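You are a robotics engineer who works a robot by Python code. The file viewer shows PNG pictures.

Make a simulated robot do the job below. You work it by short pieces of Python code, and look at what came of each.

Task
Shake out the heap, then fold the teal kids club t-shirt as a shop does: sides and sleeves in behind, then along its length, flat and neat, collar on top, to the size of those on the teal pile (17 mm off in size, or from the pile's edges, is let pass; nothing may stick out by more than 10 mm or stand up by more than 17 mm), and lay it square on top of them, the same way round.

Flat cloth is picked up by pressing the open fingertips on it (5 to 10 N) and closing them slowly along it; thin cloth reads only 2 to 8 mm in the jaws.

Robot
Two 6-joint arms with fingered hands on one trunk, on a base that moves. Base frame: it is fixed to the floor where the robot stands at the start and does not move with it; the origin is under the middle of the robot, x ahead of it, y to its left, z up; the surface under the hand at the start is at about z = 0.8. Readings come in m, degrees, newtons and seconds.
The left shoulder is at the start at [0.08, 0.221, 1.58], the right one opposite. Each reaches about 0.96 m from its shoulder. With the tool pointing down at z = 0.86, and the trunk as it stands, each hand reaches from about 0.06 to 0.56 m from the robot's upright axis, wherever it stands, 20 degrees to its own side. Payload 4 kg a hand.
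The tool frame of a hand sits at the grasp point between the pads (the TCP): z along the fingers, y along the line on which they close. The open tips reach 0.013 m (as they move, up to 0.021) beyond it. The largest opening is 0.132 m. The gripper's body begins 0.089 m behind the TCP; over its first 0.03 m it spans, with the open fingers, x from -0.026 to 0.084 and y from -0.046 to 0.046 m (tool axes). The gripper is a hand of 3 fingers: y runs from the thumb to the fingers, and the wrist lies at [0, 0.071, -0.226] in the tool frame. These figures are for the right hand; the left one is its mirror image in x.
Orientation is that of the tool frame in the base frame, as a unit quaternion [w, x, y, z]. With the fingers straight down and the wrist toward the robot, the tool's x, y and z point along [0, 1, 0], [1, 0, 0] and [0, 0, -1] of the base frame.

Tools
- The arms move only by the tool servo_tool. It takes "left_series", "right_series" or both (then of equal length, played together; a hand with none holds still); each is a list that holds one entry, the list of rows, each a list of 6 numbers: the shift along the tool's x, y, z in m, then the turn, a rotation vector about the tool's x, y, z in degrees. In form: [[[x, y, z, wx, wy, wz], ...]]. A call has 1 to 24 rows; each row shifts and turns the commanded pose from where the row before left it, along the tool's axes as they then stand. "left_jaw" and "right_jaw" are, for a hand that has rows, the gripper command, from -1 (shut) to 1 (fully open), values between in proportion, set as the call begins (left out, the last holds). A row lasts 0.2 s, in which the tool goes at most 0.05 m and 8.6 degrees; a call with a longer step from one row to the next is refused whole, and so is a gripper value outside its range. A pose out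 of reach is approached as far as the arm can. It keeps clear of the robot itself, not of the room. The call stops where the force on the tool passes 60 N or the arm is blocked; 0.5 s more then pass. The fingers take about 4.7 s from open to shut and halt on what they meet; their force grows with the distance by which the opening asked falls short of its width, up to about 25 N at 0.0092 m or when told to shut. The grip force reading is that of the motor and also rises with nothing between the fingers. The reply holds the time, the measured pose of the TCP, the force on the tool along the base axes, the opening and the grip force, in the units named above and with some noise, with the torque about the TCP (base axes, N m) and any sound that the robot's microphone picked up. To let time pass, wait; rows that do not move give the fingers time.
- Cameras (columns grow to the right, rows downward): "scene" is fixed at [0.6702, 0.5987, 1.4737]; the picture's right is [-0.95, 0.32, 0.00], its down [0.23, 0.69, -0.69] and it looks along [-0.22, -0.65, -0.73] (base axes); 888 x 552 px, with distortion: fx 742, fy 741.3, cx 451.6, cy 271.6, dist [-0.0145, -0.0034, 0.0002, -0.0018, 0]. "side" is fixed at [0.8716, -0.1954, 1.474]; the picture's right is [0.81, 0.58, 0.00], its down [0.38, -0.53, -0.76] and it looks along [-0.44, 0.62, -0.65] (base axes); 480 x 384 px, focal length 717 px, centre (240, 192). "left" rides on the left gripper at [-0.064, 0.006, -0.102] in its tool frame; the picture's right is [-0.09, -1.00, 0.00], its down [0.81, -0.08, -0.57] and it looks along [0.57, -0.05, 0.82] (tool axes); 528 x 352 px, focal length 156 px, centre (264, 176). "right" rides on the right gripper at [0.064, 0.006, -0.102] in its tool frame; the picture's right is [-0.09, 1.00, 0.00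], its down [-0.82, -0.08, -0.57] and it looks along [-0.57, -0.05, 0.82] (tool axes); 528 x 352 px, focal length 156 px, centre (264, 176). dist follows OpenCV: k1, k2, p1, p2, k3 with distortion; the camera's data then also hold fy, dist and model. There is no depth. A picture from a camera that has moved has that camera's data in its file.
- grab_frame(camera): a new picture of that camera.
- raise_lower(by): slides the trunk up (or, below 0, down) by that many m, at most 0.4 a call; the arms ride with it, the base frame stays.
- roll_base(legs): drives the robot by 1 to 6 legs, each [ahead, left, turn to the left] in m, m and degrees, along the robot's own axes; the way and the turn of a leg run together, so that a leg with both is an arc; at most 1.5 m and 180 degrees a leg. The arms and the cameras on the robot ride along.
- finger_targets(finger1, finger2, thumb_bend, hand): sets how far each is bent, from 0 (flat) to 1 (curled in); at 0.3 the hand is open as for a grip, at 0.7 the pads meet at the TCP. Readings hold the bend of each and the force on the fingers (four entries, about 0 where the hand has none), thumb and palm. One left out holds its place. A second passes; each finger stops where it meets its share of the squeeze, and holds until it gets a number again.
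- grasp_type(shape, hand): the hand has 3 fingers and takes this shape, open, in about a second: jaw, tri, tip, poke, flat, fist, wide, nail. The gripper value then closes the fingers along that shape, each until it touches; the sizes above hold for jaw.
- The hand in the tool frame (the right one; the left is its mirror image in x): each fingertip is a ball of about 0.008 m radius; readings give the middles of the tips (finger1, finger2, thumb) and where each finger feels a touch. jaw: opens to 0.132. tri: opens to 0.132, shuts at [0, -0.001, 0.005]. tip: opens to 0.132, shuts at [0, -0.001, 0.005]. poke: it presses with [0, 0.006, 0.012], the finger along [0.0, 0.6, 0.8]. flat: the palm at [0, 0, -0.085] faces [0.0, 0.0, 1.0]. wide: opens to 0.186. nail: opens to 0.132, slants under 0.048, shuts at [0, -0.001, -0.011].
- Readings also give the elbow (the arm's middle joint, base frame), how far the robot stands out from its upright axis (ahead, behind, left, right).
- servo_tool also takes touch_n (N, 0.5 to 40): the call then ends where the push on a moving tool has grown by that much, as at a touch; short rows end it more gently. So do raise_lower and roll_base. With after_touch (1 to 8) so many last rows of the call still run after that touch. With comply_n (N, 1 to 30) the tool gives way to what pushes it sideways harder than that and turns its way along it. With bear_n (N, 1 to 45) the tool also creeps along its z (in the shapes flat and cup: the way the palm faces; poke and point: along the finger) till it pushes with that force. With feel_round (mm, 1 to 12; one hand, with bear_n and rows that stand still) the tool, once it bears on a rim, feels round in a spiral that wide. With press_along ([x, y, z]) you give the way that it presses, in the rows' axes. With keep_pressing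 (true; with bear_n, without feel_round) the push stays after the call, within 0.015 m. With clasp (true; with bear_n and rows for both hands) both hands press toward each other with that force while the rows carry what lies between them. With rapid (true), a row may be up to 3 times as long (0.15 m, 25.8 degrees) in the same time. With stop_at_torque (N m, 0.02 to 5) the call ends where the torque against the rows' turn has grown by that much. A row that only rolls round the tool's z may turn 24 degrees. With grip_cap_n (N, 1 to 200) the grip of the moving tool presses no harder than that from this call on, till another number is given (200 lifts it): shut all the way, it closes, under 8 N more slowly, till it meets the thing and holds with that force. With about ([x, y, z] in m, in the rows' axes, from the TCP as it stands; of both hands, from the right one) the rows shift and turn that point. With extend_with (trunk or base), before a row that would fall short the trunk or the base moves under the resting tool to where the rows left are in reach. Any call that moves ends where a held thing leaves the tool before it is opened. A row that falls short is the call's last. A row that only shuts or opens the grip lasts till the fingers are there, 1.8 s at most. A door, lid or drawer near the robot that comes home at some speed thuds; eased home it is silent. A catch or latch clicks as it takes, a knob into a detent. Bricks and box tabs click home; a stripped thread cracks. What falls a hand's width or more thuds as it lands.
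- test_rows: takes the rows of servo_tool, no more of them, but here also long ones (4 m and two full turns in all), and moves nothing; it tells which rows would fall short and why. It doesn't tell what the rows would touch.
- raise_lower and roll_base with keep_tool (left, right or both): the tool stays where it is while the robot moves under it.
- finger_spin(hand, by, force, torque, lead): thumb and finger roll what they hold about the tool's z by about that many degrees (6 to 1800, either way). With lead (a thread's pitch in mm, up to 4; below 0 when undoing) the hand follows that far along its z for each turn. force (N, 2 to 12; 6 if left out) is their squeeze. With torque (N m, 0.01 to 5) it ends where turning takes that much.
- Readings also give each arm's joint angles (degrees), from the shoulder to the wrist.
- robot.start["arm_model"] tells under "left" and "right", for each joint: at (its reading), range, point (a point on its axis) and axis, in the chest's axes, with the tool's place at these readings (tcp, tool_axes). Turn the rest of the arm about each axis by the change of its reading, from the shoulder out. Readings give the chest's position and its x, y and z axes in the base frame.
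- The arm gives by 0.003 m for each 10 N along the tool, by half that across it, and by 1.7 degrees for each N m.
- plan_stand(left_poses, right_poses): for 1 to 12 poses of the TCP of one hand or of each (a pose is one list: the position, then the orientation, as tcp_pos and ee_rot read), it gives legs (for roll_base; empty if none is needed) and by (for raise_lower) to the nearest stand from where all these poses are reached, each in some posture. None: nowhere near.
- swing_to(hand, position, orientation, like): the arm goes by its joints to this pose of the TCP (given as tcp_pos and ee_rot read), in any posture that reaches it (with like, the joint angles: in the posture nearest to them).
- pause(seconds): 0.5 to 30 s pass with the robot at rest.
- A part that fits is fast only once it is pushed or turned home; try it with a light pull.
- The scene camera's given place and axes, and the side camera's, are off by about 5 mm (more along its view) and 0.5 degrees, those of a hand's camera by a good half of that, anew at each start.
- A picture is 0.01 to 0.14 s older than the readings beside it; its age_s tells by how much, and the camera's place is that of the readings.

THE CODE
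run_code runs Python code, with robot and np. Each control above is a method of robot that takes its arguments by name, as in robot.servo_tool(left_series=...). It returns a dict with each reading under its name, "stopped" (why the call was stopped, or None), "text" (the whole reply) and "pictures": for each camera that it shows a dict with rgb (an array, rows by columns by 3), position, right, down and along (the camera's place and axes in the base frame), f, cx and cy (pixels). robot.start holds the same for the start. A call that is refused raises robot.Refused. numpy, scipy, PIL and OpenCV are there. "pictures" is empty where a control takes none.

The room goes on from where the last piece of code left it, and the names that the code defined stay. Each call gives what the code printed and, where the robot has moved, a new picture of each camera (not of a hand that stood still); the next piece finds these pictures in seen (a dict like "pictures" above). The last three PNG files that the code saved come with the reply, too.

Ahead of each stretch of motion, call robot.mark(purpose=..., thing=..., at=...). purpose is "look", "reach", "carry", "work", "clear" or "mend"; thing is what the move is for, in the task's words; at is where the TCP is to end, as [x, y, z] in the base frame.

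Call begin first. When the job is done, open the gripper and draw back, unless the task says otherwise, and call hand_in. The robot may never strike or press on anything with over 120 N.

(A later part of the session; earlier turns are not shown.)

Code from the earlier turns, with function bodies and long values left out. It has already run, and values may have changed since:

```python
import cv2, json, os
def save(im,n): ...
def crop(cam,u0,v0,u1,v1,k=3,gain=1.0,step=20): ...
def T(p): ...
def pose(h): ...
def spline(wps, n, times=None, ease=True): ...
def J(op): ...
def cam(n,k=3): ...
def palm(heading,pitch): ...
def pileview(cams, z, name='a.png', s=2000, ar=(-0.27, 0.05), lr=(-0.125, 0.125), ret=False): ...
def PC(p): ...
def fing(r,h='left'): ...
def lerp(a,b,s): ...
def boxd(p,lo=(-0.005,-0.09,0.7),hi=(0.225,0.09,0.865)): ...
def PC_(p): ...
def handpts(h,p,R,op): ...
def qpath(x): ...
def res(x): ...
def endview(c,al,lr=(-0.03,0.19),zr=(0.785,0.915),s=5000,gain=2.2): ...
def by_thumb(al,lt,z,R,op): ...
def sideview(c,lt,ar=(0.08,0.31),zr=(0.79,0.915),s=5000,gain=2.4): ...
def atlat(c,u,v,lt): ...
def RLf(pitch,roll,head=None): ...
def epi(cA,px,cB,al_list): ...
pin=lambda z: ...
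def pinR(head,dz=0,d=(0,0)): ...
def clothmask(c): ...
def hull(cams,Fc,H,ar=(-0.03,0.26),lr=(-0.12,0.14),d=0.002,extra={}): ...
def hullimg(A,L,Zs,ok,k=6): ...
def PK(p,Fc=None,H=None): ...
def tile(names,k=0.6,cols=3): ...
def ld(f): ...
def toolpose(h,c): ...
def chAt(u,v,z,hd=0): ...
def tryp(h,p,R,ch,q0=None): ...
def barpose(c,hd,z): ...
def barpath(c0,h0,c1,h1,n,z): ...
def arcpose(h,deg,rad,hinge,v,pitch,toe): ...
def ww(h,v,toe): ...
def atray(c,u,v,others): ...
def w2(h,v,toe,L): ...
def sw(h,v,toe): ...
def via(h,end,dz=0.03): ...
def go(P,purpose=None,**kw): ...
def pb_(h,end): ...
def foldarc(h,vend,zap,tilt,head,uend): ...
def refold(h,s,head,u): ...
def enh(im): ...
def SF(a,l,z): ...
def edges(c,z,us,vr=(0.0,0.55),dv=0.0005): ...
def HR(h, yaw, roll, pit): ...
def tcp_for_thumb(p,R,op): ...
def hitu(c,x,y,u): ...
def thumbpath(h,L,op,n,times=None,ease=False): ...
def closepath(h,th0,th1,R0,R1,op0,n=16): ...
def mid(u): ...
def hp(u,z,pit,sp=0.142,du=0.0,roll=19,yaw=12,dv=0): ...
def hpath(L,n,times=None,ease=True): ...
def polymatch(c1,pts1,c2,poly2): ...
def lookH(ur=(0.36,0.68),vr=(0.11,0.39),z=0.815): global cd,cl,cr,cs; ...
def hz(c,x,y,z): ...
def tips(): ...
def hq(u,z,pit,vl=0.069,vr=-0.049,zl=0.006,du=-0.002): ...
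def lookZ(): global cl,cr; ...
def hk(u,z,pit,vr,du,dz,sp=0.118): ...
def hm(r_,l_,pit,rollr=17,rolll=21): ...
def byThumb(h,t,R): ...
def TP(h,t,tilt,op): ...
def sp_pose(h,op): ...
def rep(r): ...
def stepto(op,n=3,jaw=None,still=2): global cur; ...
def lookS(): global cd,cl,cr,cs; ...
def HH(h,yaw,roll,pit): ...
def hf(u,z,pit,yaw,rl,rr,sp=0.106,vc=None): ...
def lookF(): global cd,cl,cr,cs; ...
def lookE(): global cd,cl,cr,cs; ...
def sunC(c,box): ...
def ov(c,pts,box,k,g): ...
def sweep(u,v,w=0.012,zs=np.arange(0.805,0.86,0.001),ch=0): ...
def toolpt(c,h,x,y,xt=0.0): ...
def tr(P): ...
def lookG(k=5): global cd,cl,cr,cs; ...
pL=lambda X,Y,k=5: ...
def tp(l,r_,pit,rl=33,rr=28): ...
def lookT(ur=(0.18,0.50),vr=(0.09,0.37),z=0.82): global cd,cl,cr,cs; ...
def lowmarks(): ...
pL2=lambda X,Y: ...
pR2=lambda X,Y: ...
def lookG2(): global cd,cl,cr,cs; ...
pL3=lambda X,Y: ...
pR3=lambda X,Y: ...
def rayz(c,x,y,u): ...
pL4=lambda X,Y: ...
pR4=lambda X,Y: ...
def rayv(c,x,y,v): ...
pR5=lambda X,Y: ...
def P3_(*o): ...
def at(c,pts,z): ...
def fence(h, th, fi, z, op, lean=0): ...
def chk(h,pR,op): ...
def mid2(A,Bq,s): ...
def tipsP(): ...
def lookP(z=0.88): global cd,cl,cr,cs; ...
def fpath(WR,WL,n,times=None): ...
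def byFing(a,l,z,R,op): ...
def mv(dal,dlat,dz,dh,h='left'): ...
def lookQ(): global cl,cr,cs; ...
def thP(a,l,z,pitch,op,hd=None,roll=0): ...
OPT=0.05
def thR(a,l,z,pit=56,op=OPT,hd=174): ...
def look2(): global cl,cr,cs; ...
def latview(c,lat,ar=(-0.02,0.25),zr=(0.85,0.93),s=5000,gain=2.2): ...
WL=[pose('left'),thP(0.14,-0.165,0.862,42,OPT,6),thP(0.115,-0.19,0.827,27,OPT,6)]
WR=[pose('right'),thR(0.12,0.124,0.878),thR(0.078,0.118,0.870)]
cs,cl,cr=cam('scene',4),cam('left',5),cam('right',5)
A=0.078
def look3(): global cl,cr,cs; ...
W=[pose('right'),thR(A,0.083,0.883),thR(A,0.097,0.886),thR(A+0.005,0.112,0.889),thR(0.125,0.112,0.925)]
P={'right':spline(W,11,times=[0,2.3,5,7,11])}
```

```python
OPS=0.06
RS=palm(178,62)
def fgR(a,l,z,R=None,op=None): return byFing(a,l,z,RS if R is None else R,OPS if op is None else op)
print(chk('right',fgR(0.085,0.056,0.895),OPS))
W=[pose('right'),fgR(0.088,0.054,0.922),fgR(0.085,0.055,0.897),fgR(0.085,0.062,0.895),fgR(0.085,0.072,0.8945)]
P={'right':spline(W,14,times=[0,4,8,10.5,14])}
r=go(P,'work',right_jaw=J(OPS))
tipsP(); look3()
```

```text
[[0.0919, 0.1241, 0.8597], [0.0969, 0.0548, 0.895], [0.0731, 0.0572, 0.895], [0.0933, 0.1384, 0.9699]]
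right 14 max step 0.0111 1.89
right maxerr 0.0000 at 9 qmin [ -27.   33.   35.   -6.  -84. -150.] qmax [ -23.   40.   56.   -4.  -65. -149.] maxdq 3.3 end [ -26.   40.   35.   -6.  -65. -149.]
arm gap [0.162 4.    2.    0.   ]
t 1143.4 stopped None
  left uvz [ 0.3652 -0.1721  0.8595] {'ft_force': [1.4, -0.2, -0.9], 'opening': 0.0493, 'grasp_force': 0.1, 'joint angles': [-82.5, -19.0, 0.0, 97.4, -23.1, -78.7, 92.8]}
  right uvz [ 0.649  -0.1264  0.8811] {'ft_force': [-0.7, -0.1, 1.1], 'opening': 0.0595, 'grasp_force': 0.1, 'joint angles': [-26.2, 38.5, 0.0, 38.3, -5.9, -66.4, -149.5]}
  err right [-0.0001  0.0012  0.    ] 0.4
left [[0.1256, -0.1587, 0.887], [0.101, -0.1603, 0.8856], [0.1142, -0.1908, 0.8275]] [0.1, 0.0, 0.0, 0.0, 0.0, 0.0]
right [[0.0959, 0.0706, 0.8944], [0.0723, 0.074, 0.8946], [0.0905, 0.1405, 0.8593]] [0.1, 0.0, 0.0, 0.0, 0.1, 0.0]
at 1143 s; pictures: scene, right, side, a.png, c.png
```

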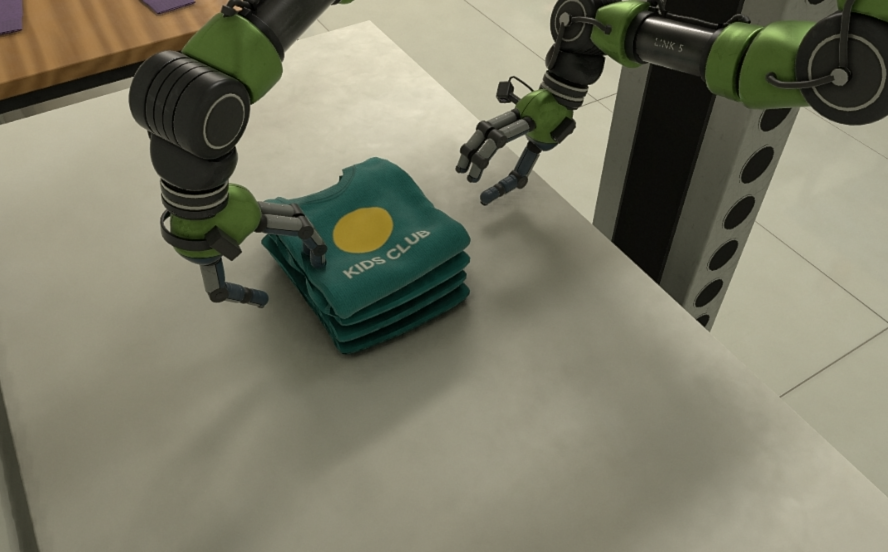

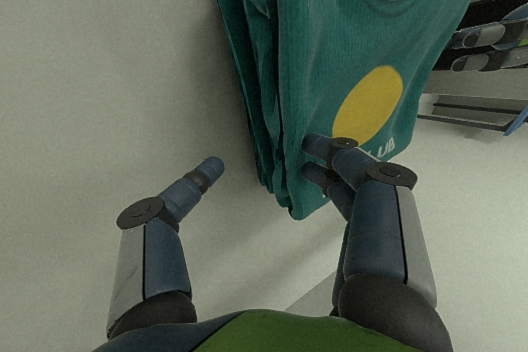

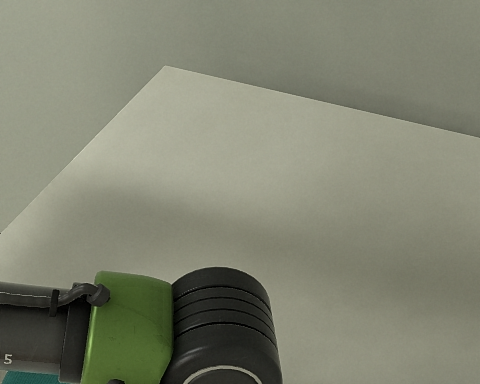

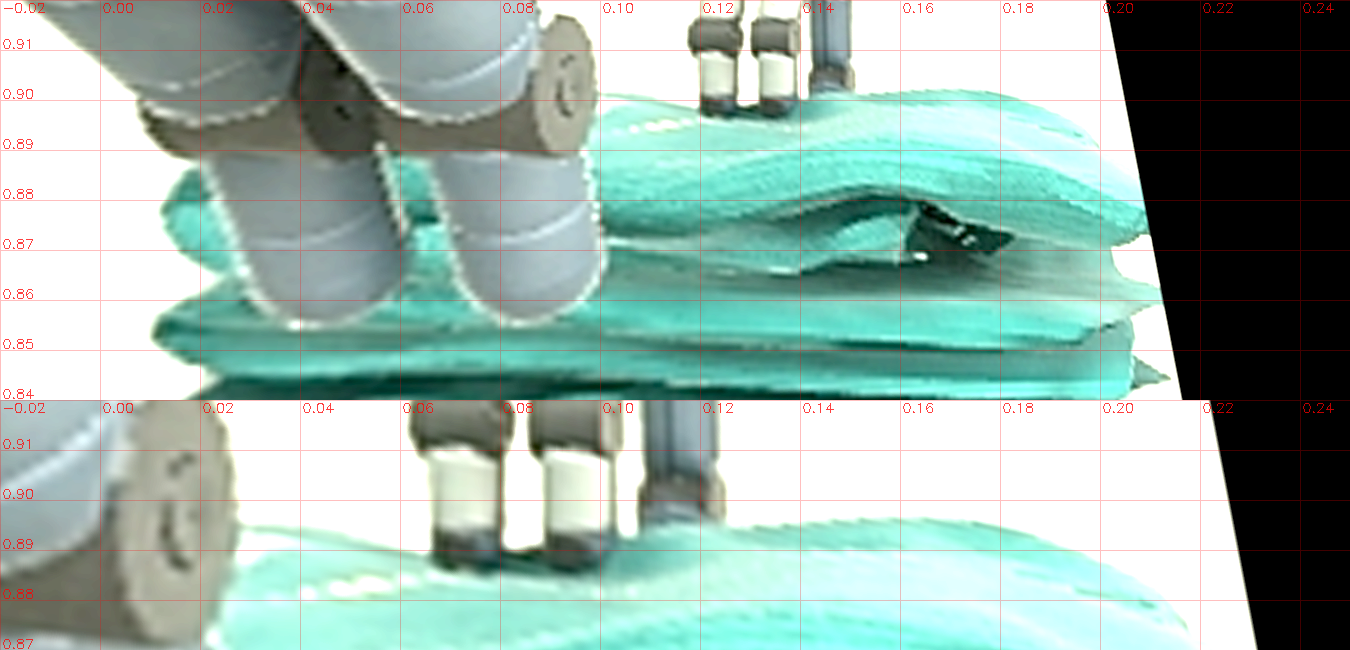

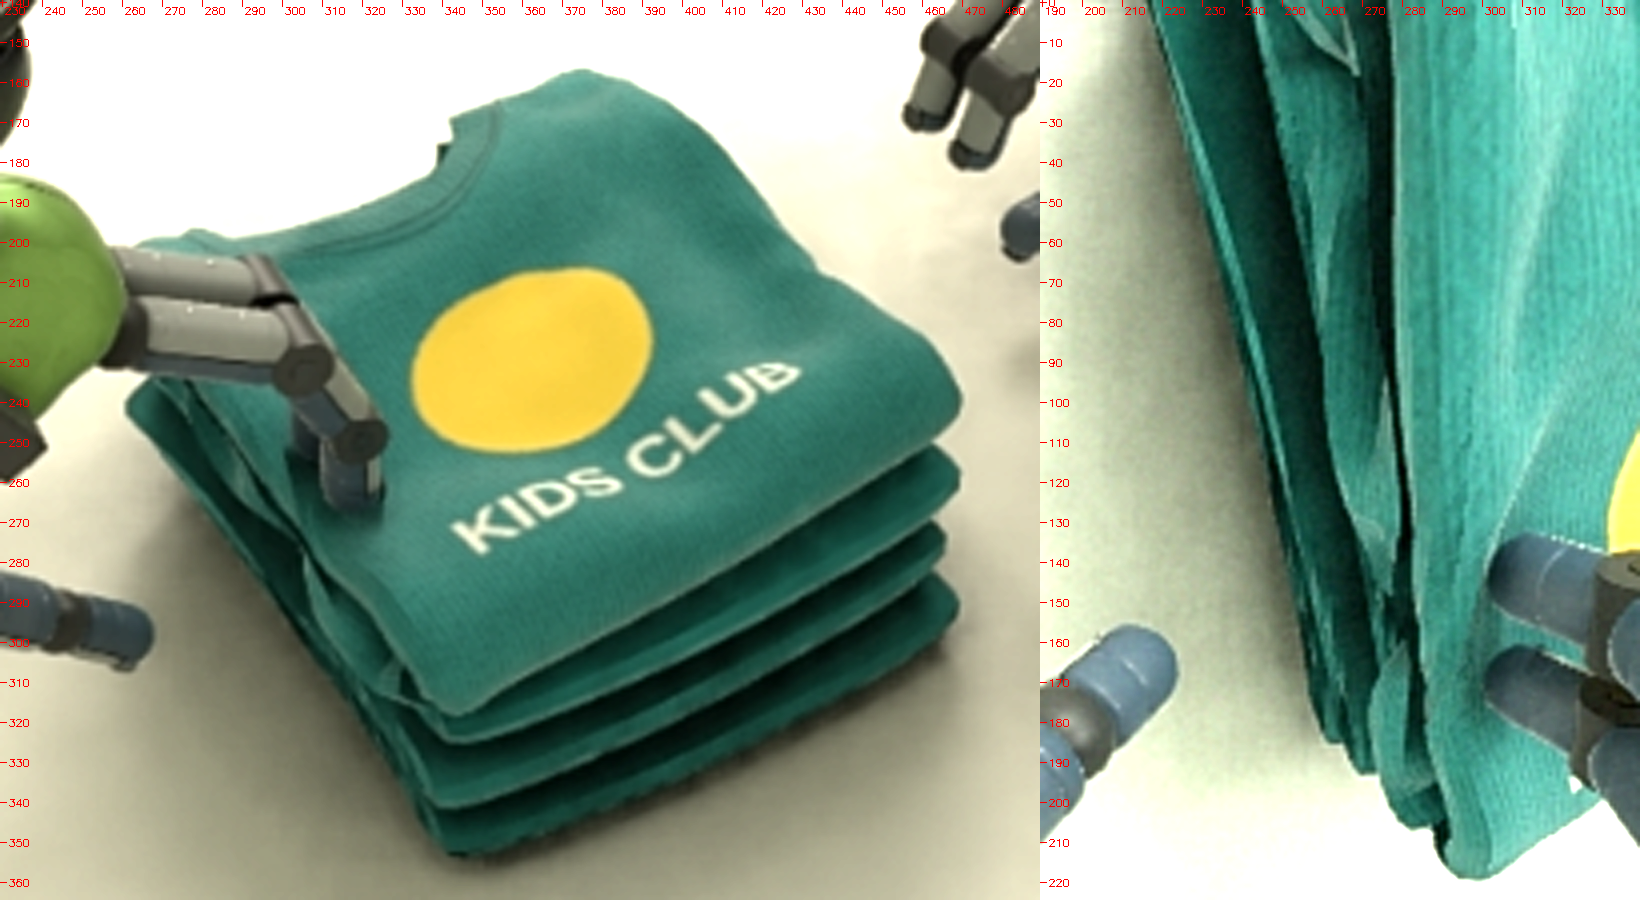

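```python
W=[pose('right'),fgR(0.086,0.072,0.910),fgR(0.11,0.055,0.935),fgR(0.145,0.040,0.945)]
P={'right':spline(W,9,times=[0,3,6,9])}
r=go(P,'clear')
tipsP(); look3()
print(PC(T(cr['position'])))
pileview([cs,cr,cr],[0.88,0.872,0.886],'b.png',2600,ar=(-0.24,0.02),lr=(-0.12,0.06))
```

```text
right 9 max step 0.0198 0.15
right maxerr 0.0000 at 0 qmin [ -26.   25.   36.   -6.  -83. -156.] qmax [ -22.   40.   69.   -5.  -66. -149.] maxdq 8.8 end [ -22.   25.   69.   -5.  -83. -156.]
arm gap [0.14 8.   2.   0.  ]
t 1145.7 stopped None
  left uvz [ 0.3652 -0.1724  0.8595] {'ft_force': [1.4, -0.5, -1.0], 'opening': 0.0493, 'grasp_force': 0.3, 'joint angles': [-82.5, -19.0, 0.0, 97.4, -23.1, -78.7, 92.8]}
  right uvz [ 0.6209 -0.1904  0.9314] {'ft_force': [-1.4, 0.4, 0.7], 'opening': 0.0595, 'grasp_force': 0.1, 'joint angles': [-21.6, 24.5, 0.0, 70.4, -5.1, -83.7, -155.4]}
  err right [-0.0003 -0.0008 -0.0002] 0.3
left [[0.1259, -0.1587, 0.887], [0.1013, -0.1602, 0.8856], [0.1145, -0.1908, 0.8275]] [0.1, 0.0, 0.0, 0.0, 0.0, 0.0]
right [[0.1576, 0.0381, 0.9444], [0.134, 0.0417, 0.9446], [0.1528, 0.1083, 0.9099]] [0.1, 0.0, 0.1, 0.1, 0.0, 0.0]
[0.213  0.1083 1.0248]
at 1146 s; pictures: scene, right, side, a.png, c.png, b.png
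```

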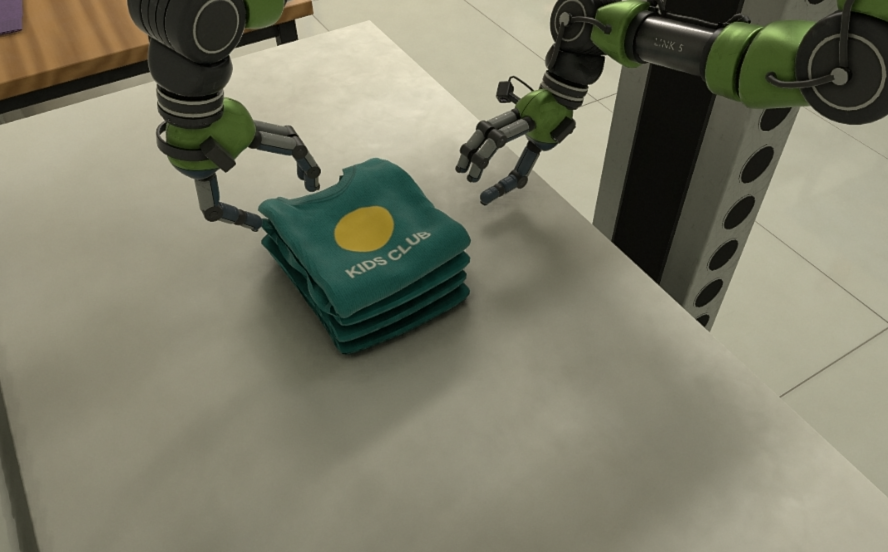

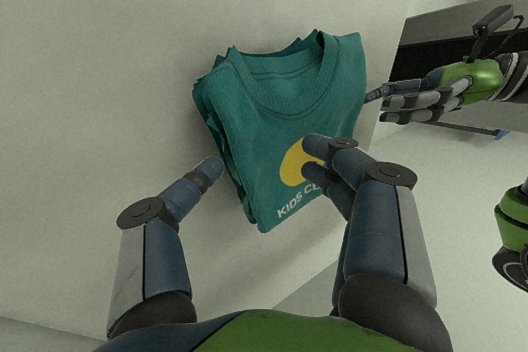

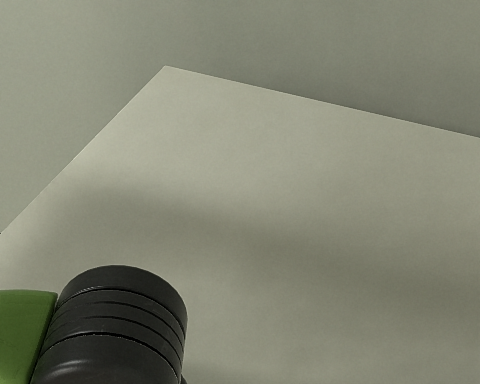

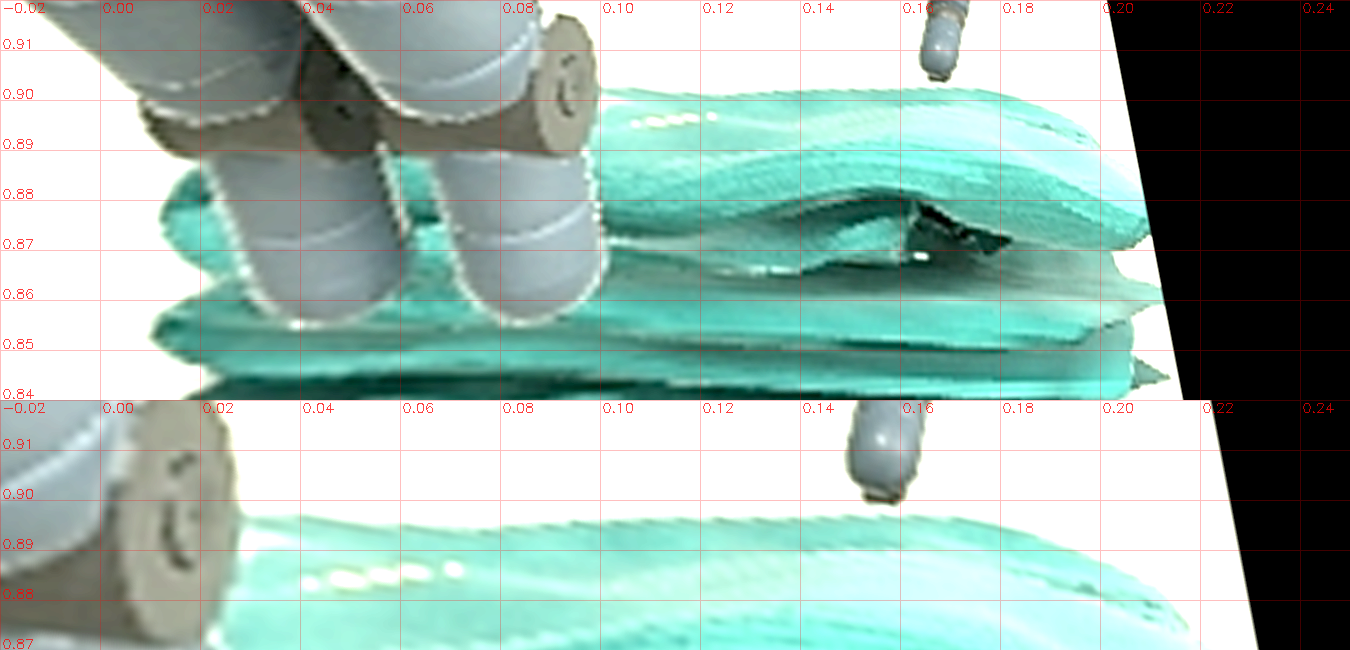

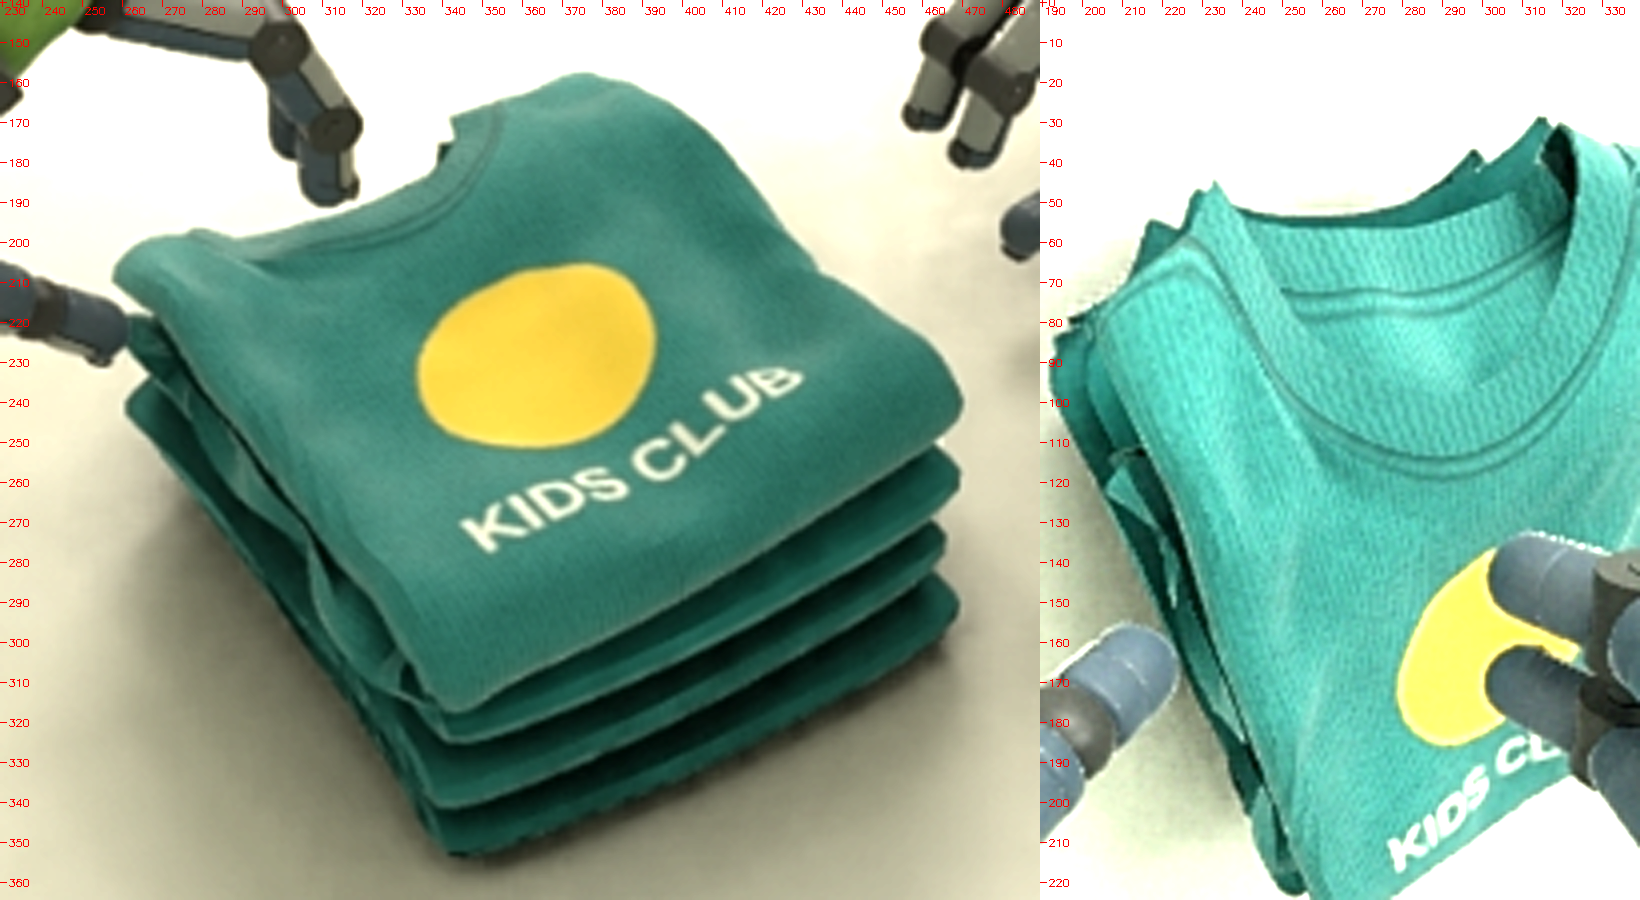

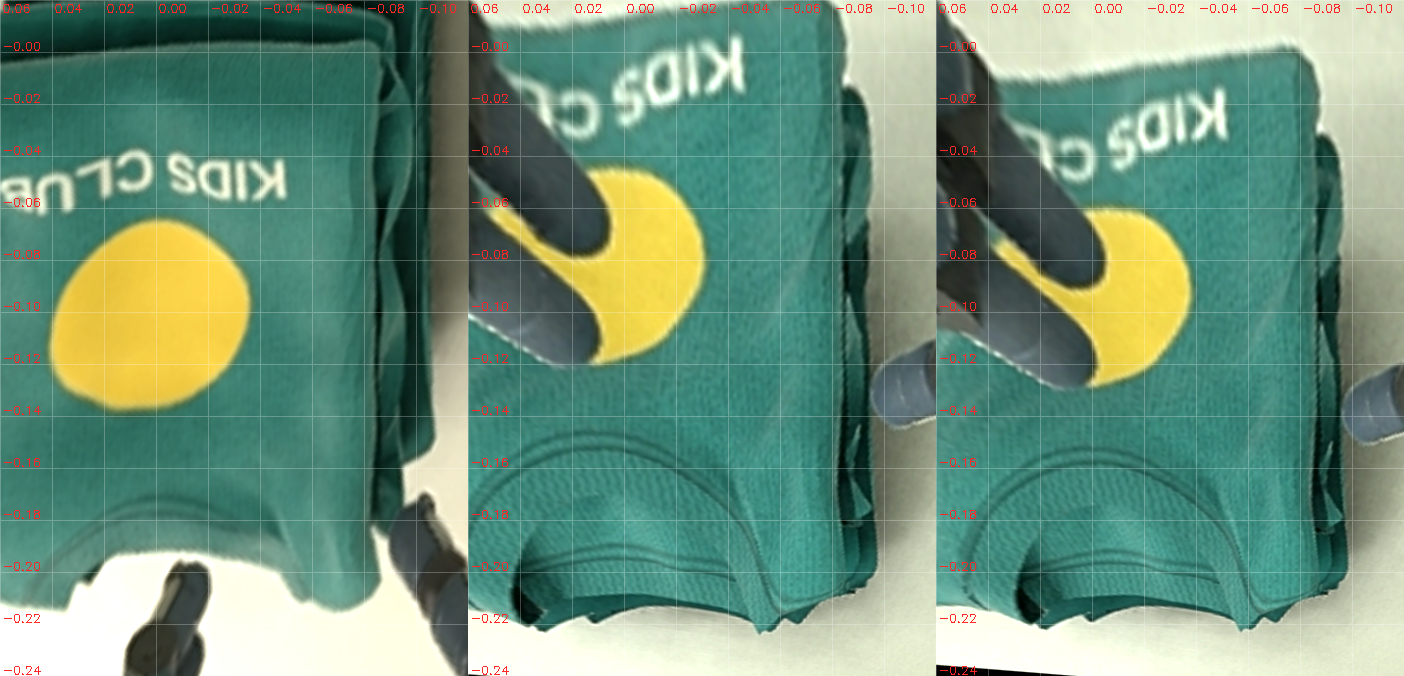

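```python
cr=cam('right',8); cs=cam('scene',6)
save(np.hstack([crop(cr,185,60,265,235,6,2.6,10),crop(cs,245,190,355,330,7,2.0,10)[:1050] if False else cv2.copyMakeBorder(crop(cs,245,190,355,330,7,2.0,10),0,70,0,0,0)]),'a.png')
pileview([cr,cr],[0.872,0.884],'b.png',4500,ar=(-0.235,0.01),lr=(-0.115,-0.04))
pileview([cr],[0.882],'c.png',3500,ar=(-0.24,0.02),lr=(-0.12,0.13))
```

```text
at 1146 s; pictures: a.png, b.png, c.png
```

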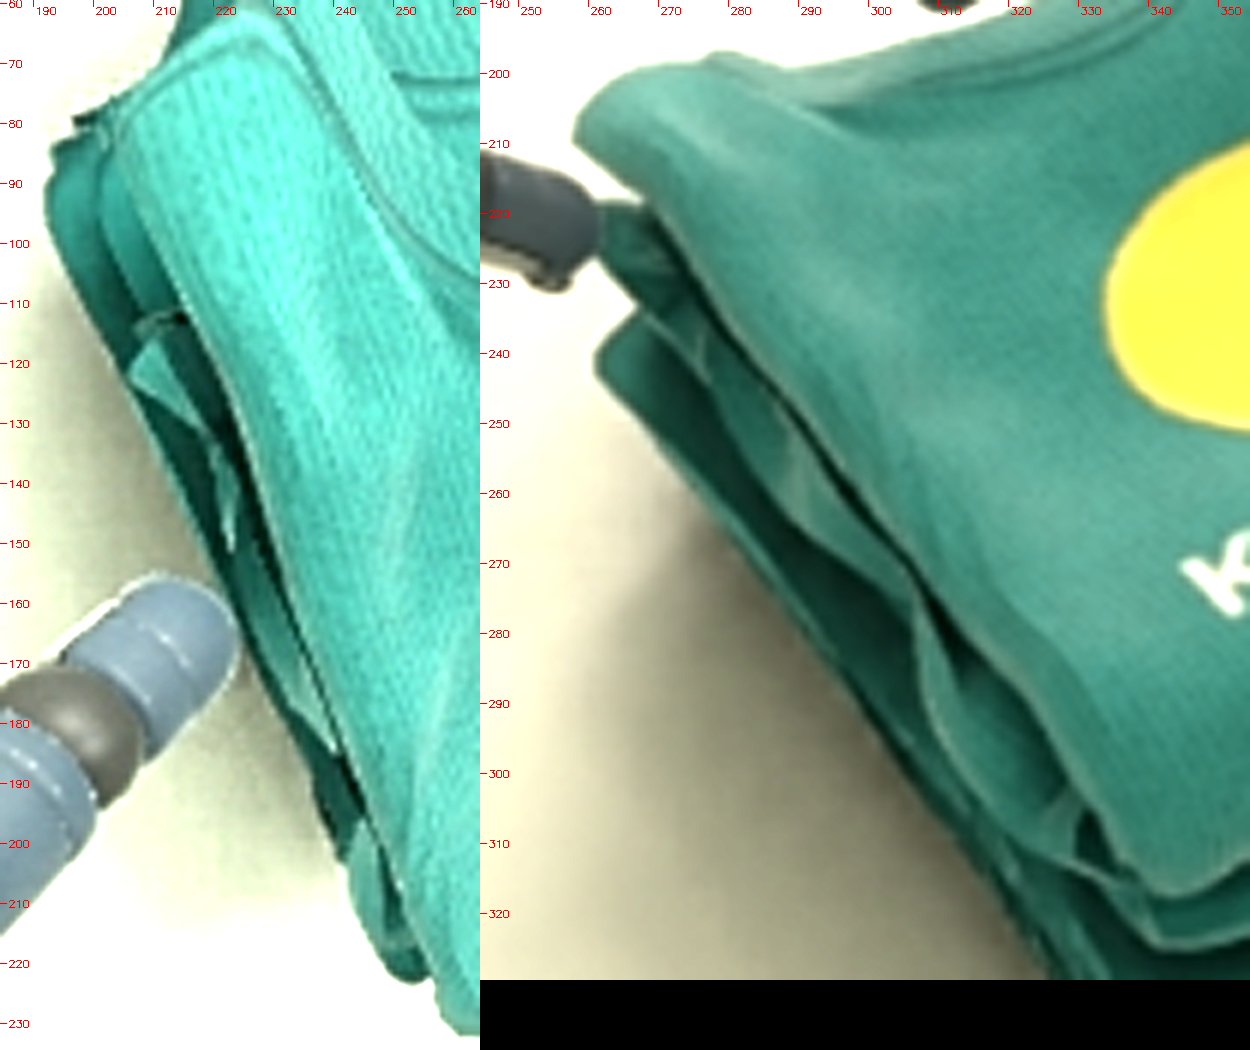

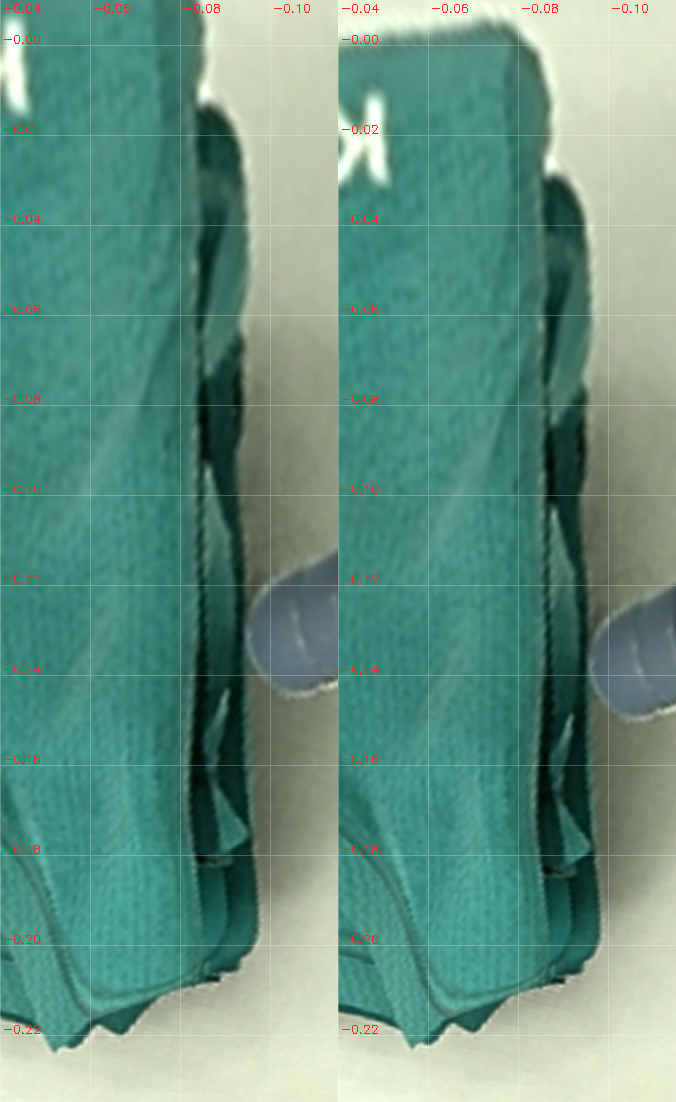

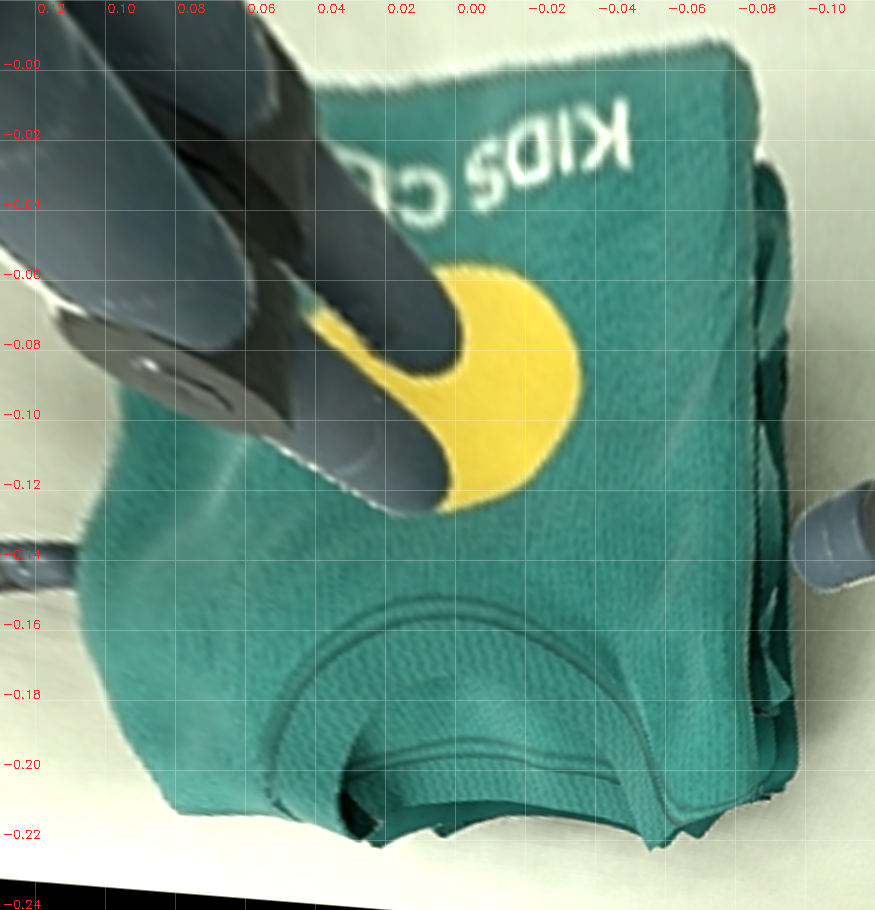

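```python
W=[pose('right'),fgR(0.156,0.048,0.918),fgR(0.158,0.051,0.8965),fgR(0.158,0.058,0.895),fgR(0.158,0.069,0.8955)]
P={'right':spline(W,12,times=[0,3,6.5,9,12])}
r=go(P,'work')
tipsP(); look3()
```

```text
right 12 max step 0.0098 0.09
right maxerr 0.0000 at 4 qmin [ -21.   26.   50.   -5.  -82. -157.] qmax [ -19.   32.   67.   -5.  -71. -156.] maxdq 3.2 end [ -19.   32.   50.   -5.  -71. -157.]
arm gap [0.141 0.    1.    0.   ]
t 1148.5 stopped None
  left uvz [ 0.3652 -0.1723  0.8595] {'ft_force': [1.6, -0.5, -0.8], 'opening': 0.0493, 'grasp_force': 0.1, 'joint angles': [-82.5, -19.0, 0.0, 97.4, -23.1, -78.7, 92.8]}
  right uvz [ 0.6513 -0.2001  0.882 ] {'ft_force': [-1.1, -0.4, 1.0], 'opening': 0.0595, 'grasp_force': 0.1, 'joint angles': [-19.5, 30.7, 0.0, 52.0, -4.9, -71.4, -156.5]}
  err right [ 0.0004  0.0006 -0.0001] 0.3
left [[0.1258, -0.1587, 0.887], [0.1012, -0.1602, 0.8856], [0.1144, -0.1908, 0.8275]] [0.0, 0.1, 0.0, 0.0, 0.0, 0.0]
right [[0.1692, 0.0679, 0.8951], [0.1456, 0.0715, 0.8953], [0.1645, 0.138, 0.8604]] [0.0, 0.1, 0.1, 0.0, 0.1, 0.1]
at 1148 s; pictures: scene, right, side, a.png, c.png
```

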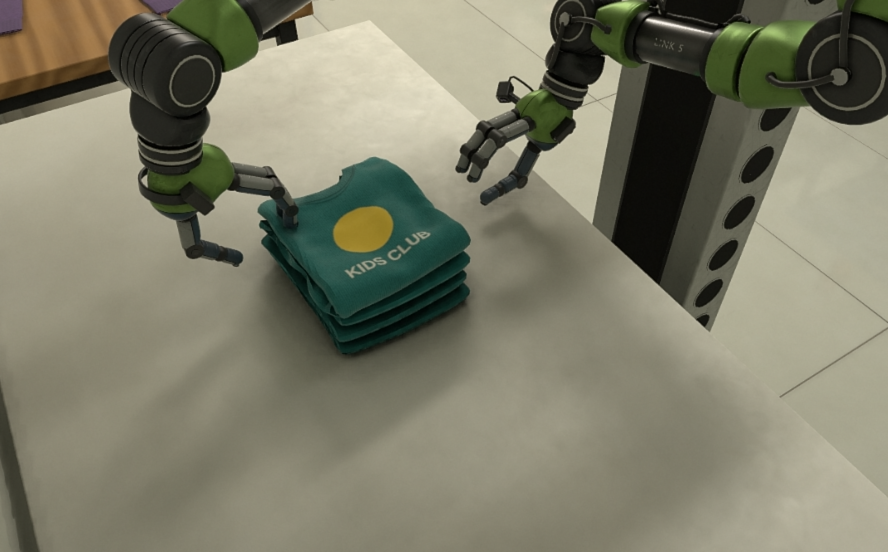

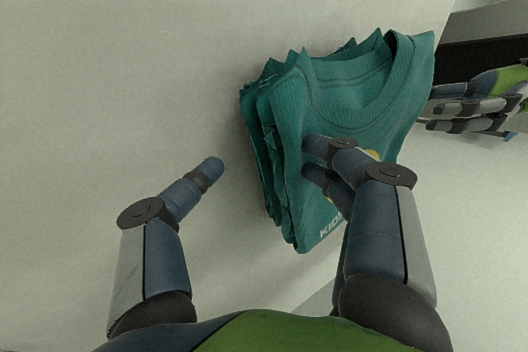

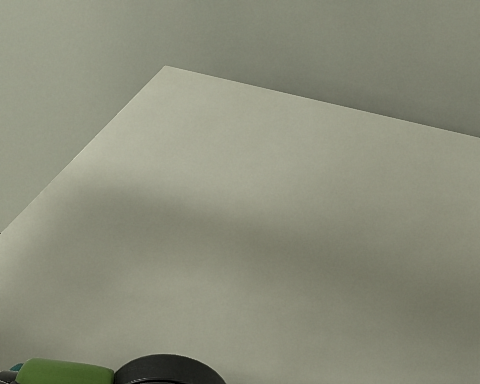

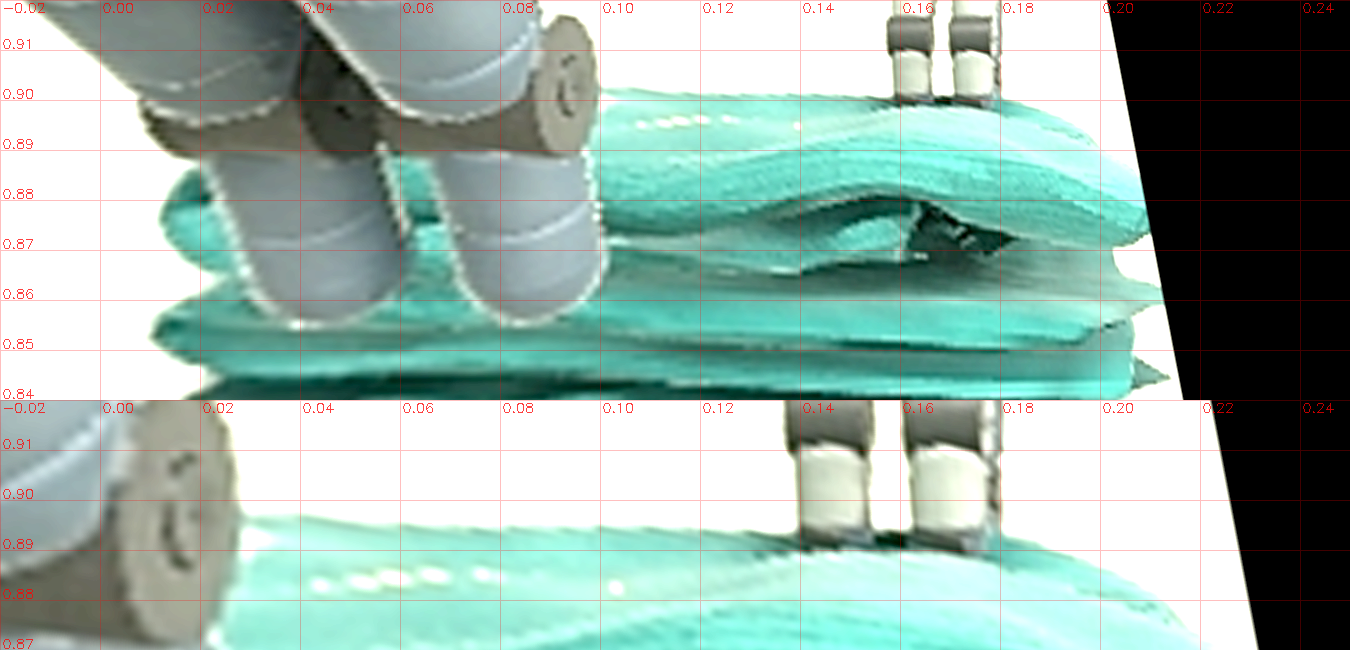

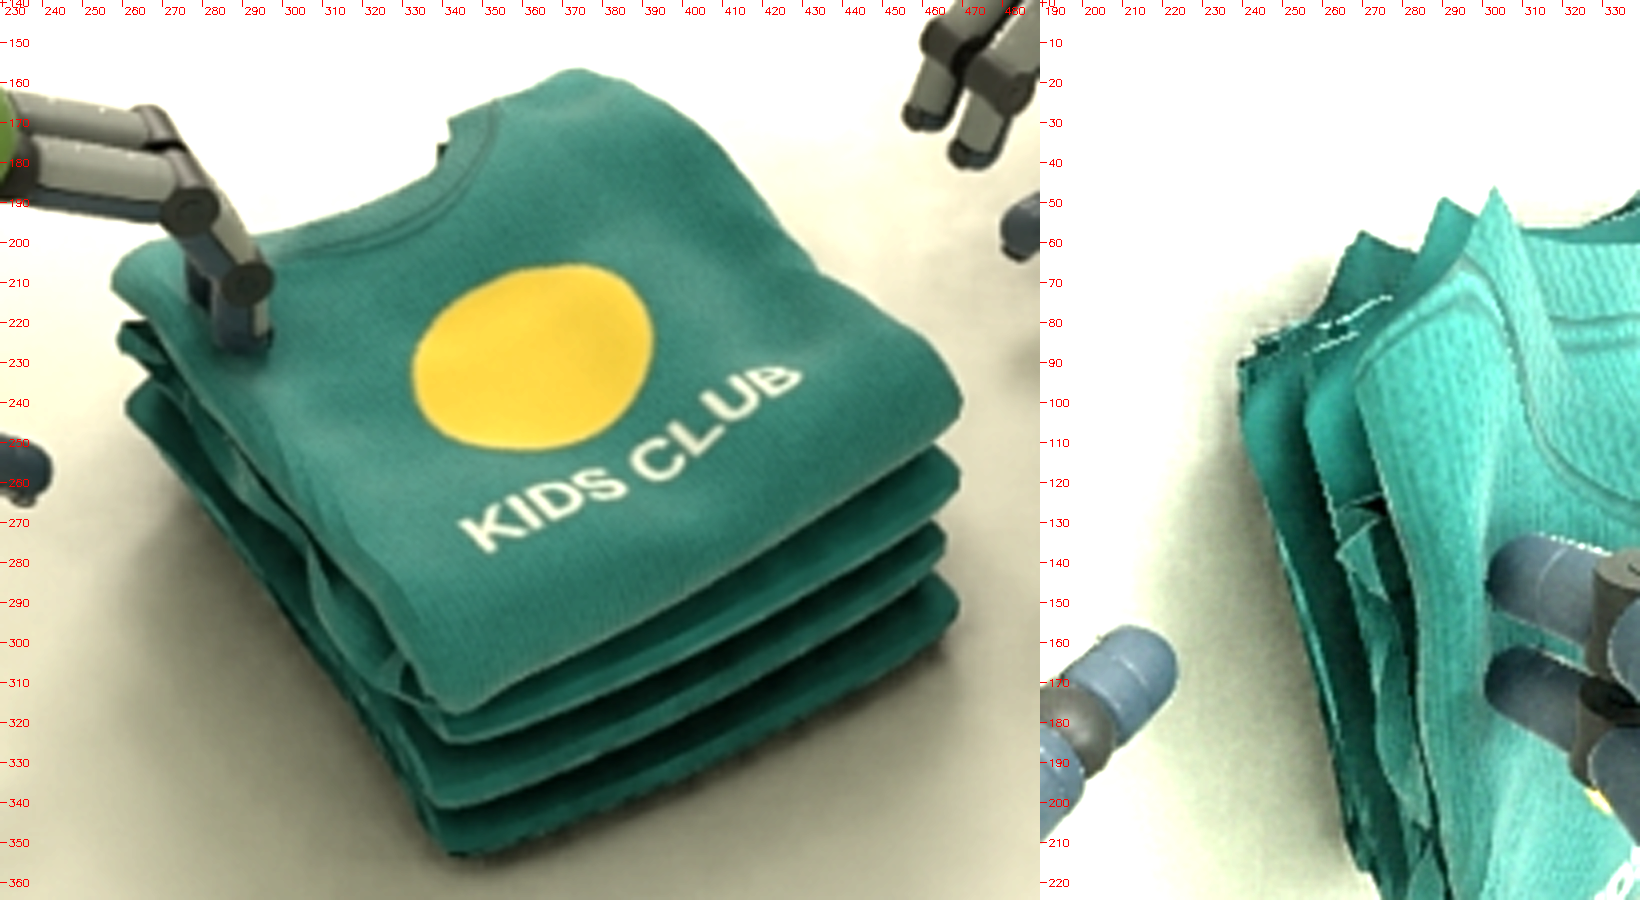

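```python
A=0.046
def t2(a,l,z): return thP(a,l,z,57,OPS,174)
W=[pose('right'),fgR(0.156,0.069,0.912),t2(0.10,0.122,0.880),t2(A+0.003,0.113,0.869),t2(A,0.105,0.8685),t2(A,0.099,0.8735),t2(A,0.093,0.878),t2(A,0.086,0.8805),t2(A,0.077,0.881)]
P={'right':spline(W,22,times=[0,2.5,6,10,12,14,16,18,21])}
print([chk('right',p,OPS)[:2] for p in P['right'][::3]])
r=go(P,'work')
tipsP(); look3()
```

```text
[[[0.1643, 0.1375, 0.8655], [0.1691, 0.0682, 0.9007]], [[0.1621, 0.1367, 0.8772], [0.1668, 0.0676, 0.9129]], [[0.1065, 0.1235, 0.8802], [0.1077, 0.0569, 0.9207]], [[0.0534, 0.1153, 0.8703], [0.0542, 0.0491, 0.9114]], [[0.0459, 0.1018, 0.8705], [0.0467, 0.0356, 0.9116]], [[0.046, 0.0915, 0.8787], [0.0468, 0.0253, 0.9198]], [[0.046, 0.0828, 0.8808], [0.0468, 0.0165, 0.9219]], [[0.046, 0.077, 0.881], [0.0468, 0.0108, 0.9221]]]
right 22 max step 0.0246 1.92
right maxerr 0.0000 at 12 qmin [ -32.   31.   32.   -5.  -79. -157.] qmax [ -19.   43.   53.   -4.  -69. -141.] maxdq 5.0 end [ -32.   33.   51.   -4.  -79. -141.]
arm gap [ 0.148 21.     1.     0.   ]
t 1153.3 stopped None
  left uvz [ 0.3652 -0.1721  0.8595] {'ft_force': [1.5, -0.6, -1.0], 'opening': 0.0493, 'grasp_force': 0.1, 'joint angles': [-82.5, -19.0, 0.0, 97.4, -23.1, -78.7, 92.8]}
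  right uvz [ 0.5854 -0.0844  0.9063] {'ft_force': [-0.8, 0.2, 0.9], 'opening': 0.0595, 'grasp_force': 0.0, 'joint angles': [-31.7, 31.4, 0.0, 54.1, -4.4, -79.7, -141.5]}
  err right [ 0.0001 -0.0005  0.0007] 0.4
left [[0.1256, -0.1587, 0.887], [0.101, -0.1603, 0.8856], [0.1142, -0.1908, 0.8275]] [0.0, 0.0, 0.1, 0.0, 0.0, 0.0]
right [[0.0474, 0.0105, 0.9224], [0.0241, 0.0155, 0.9226], [0.0463, 0.0776, 0.882]] [0.0, 0.0, 0.0, 0.1, 0.1, 0.1]
at 1153 s; pictures: scene, right, side, a.png, c.png
```

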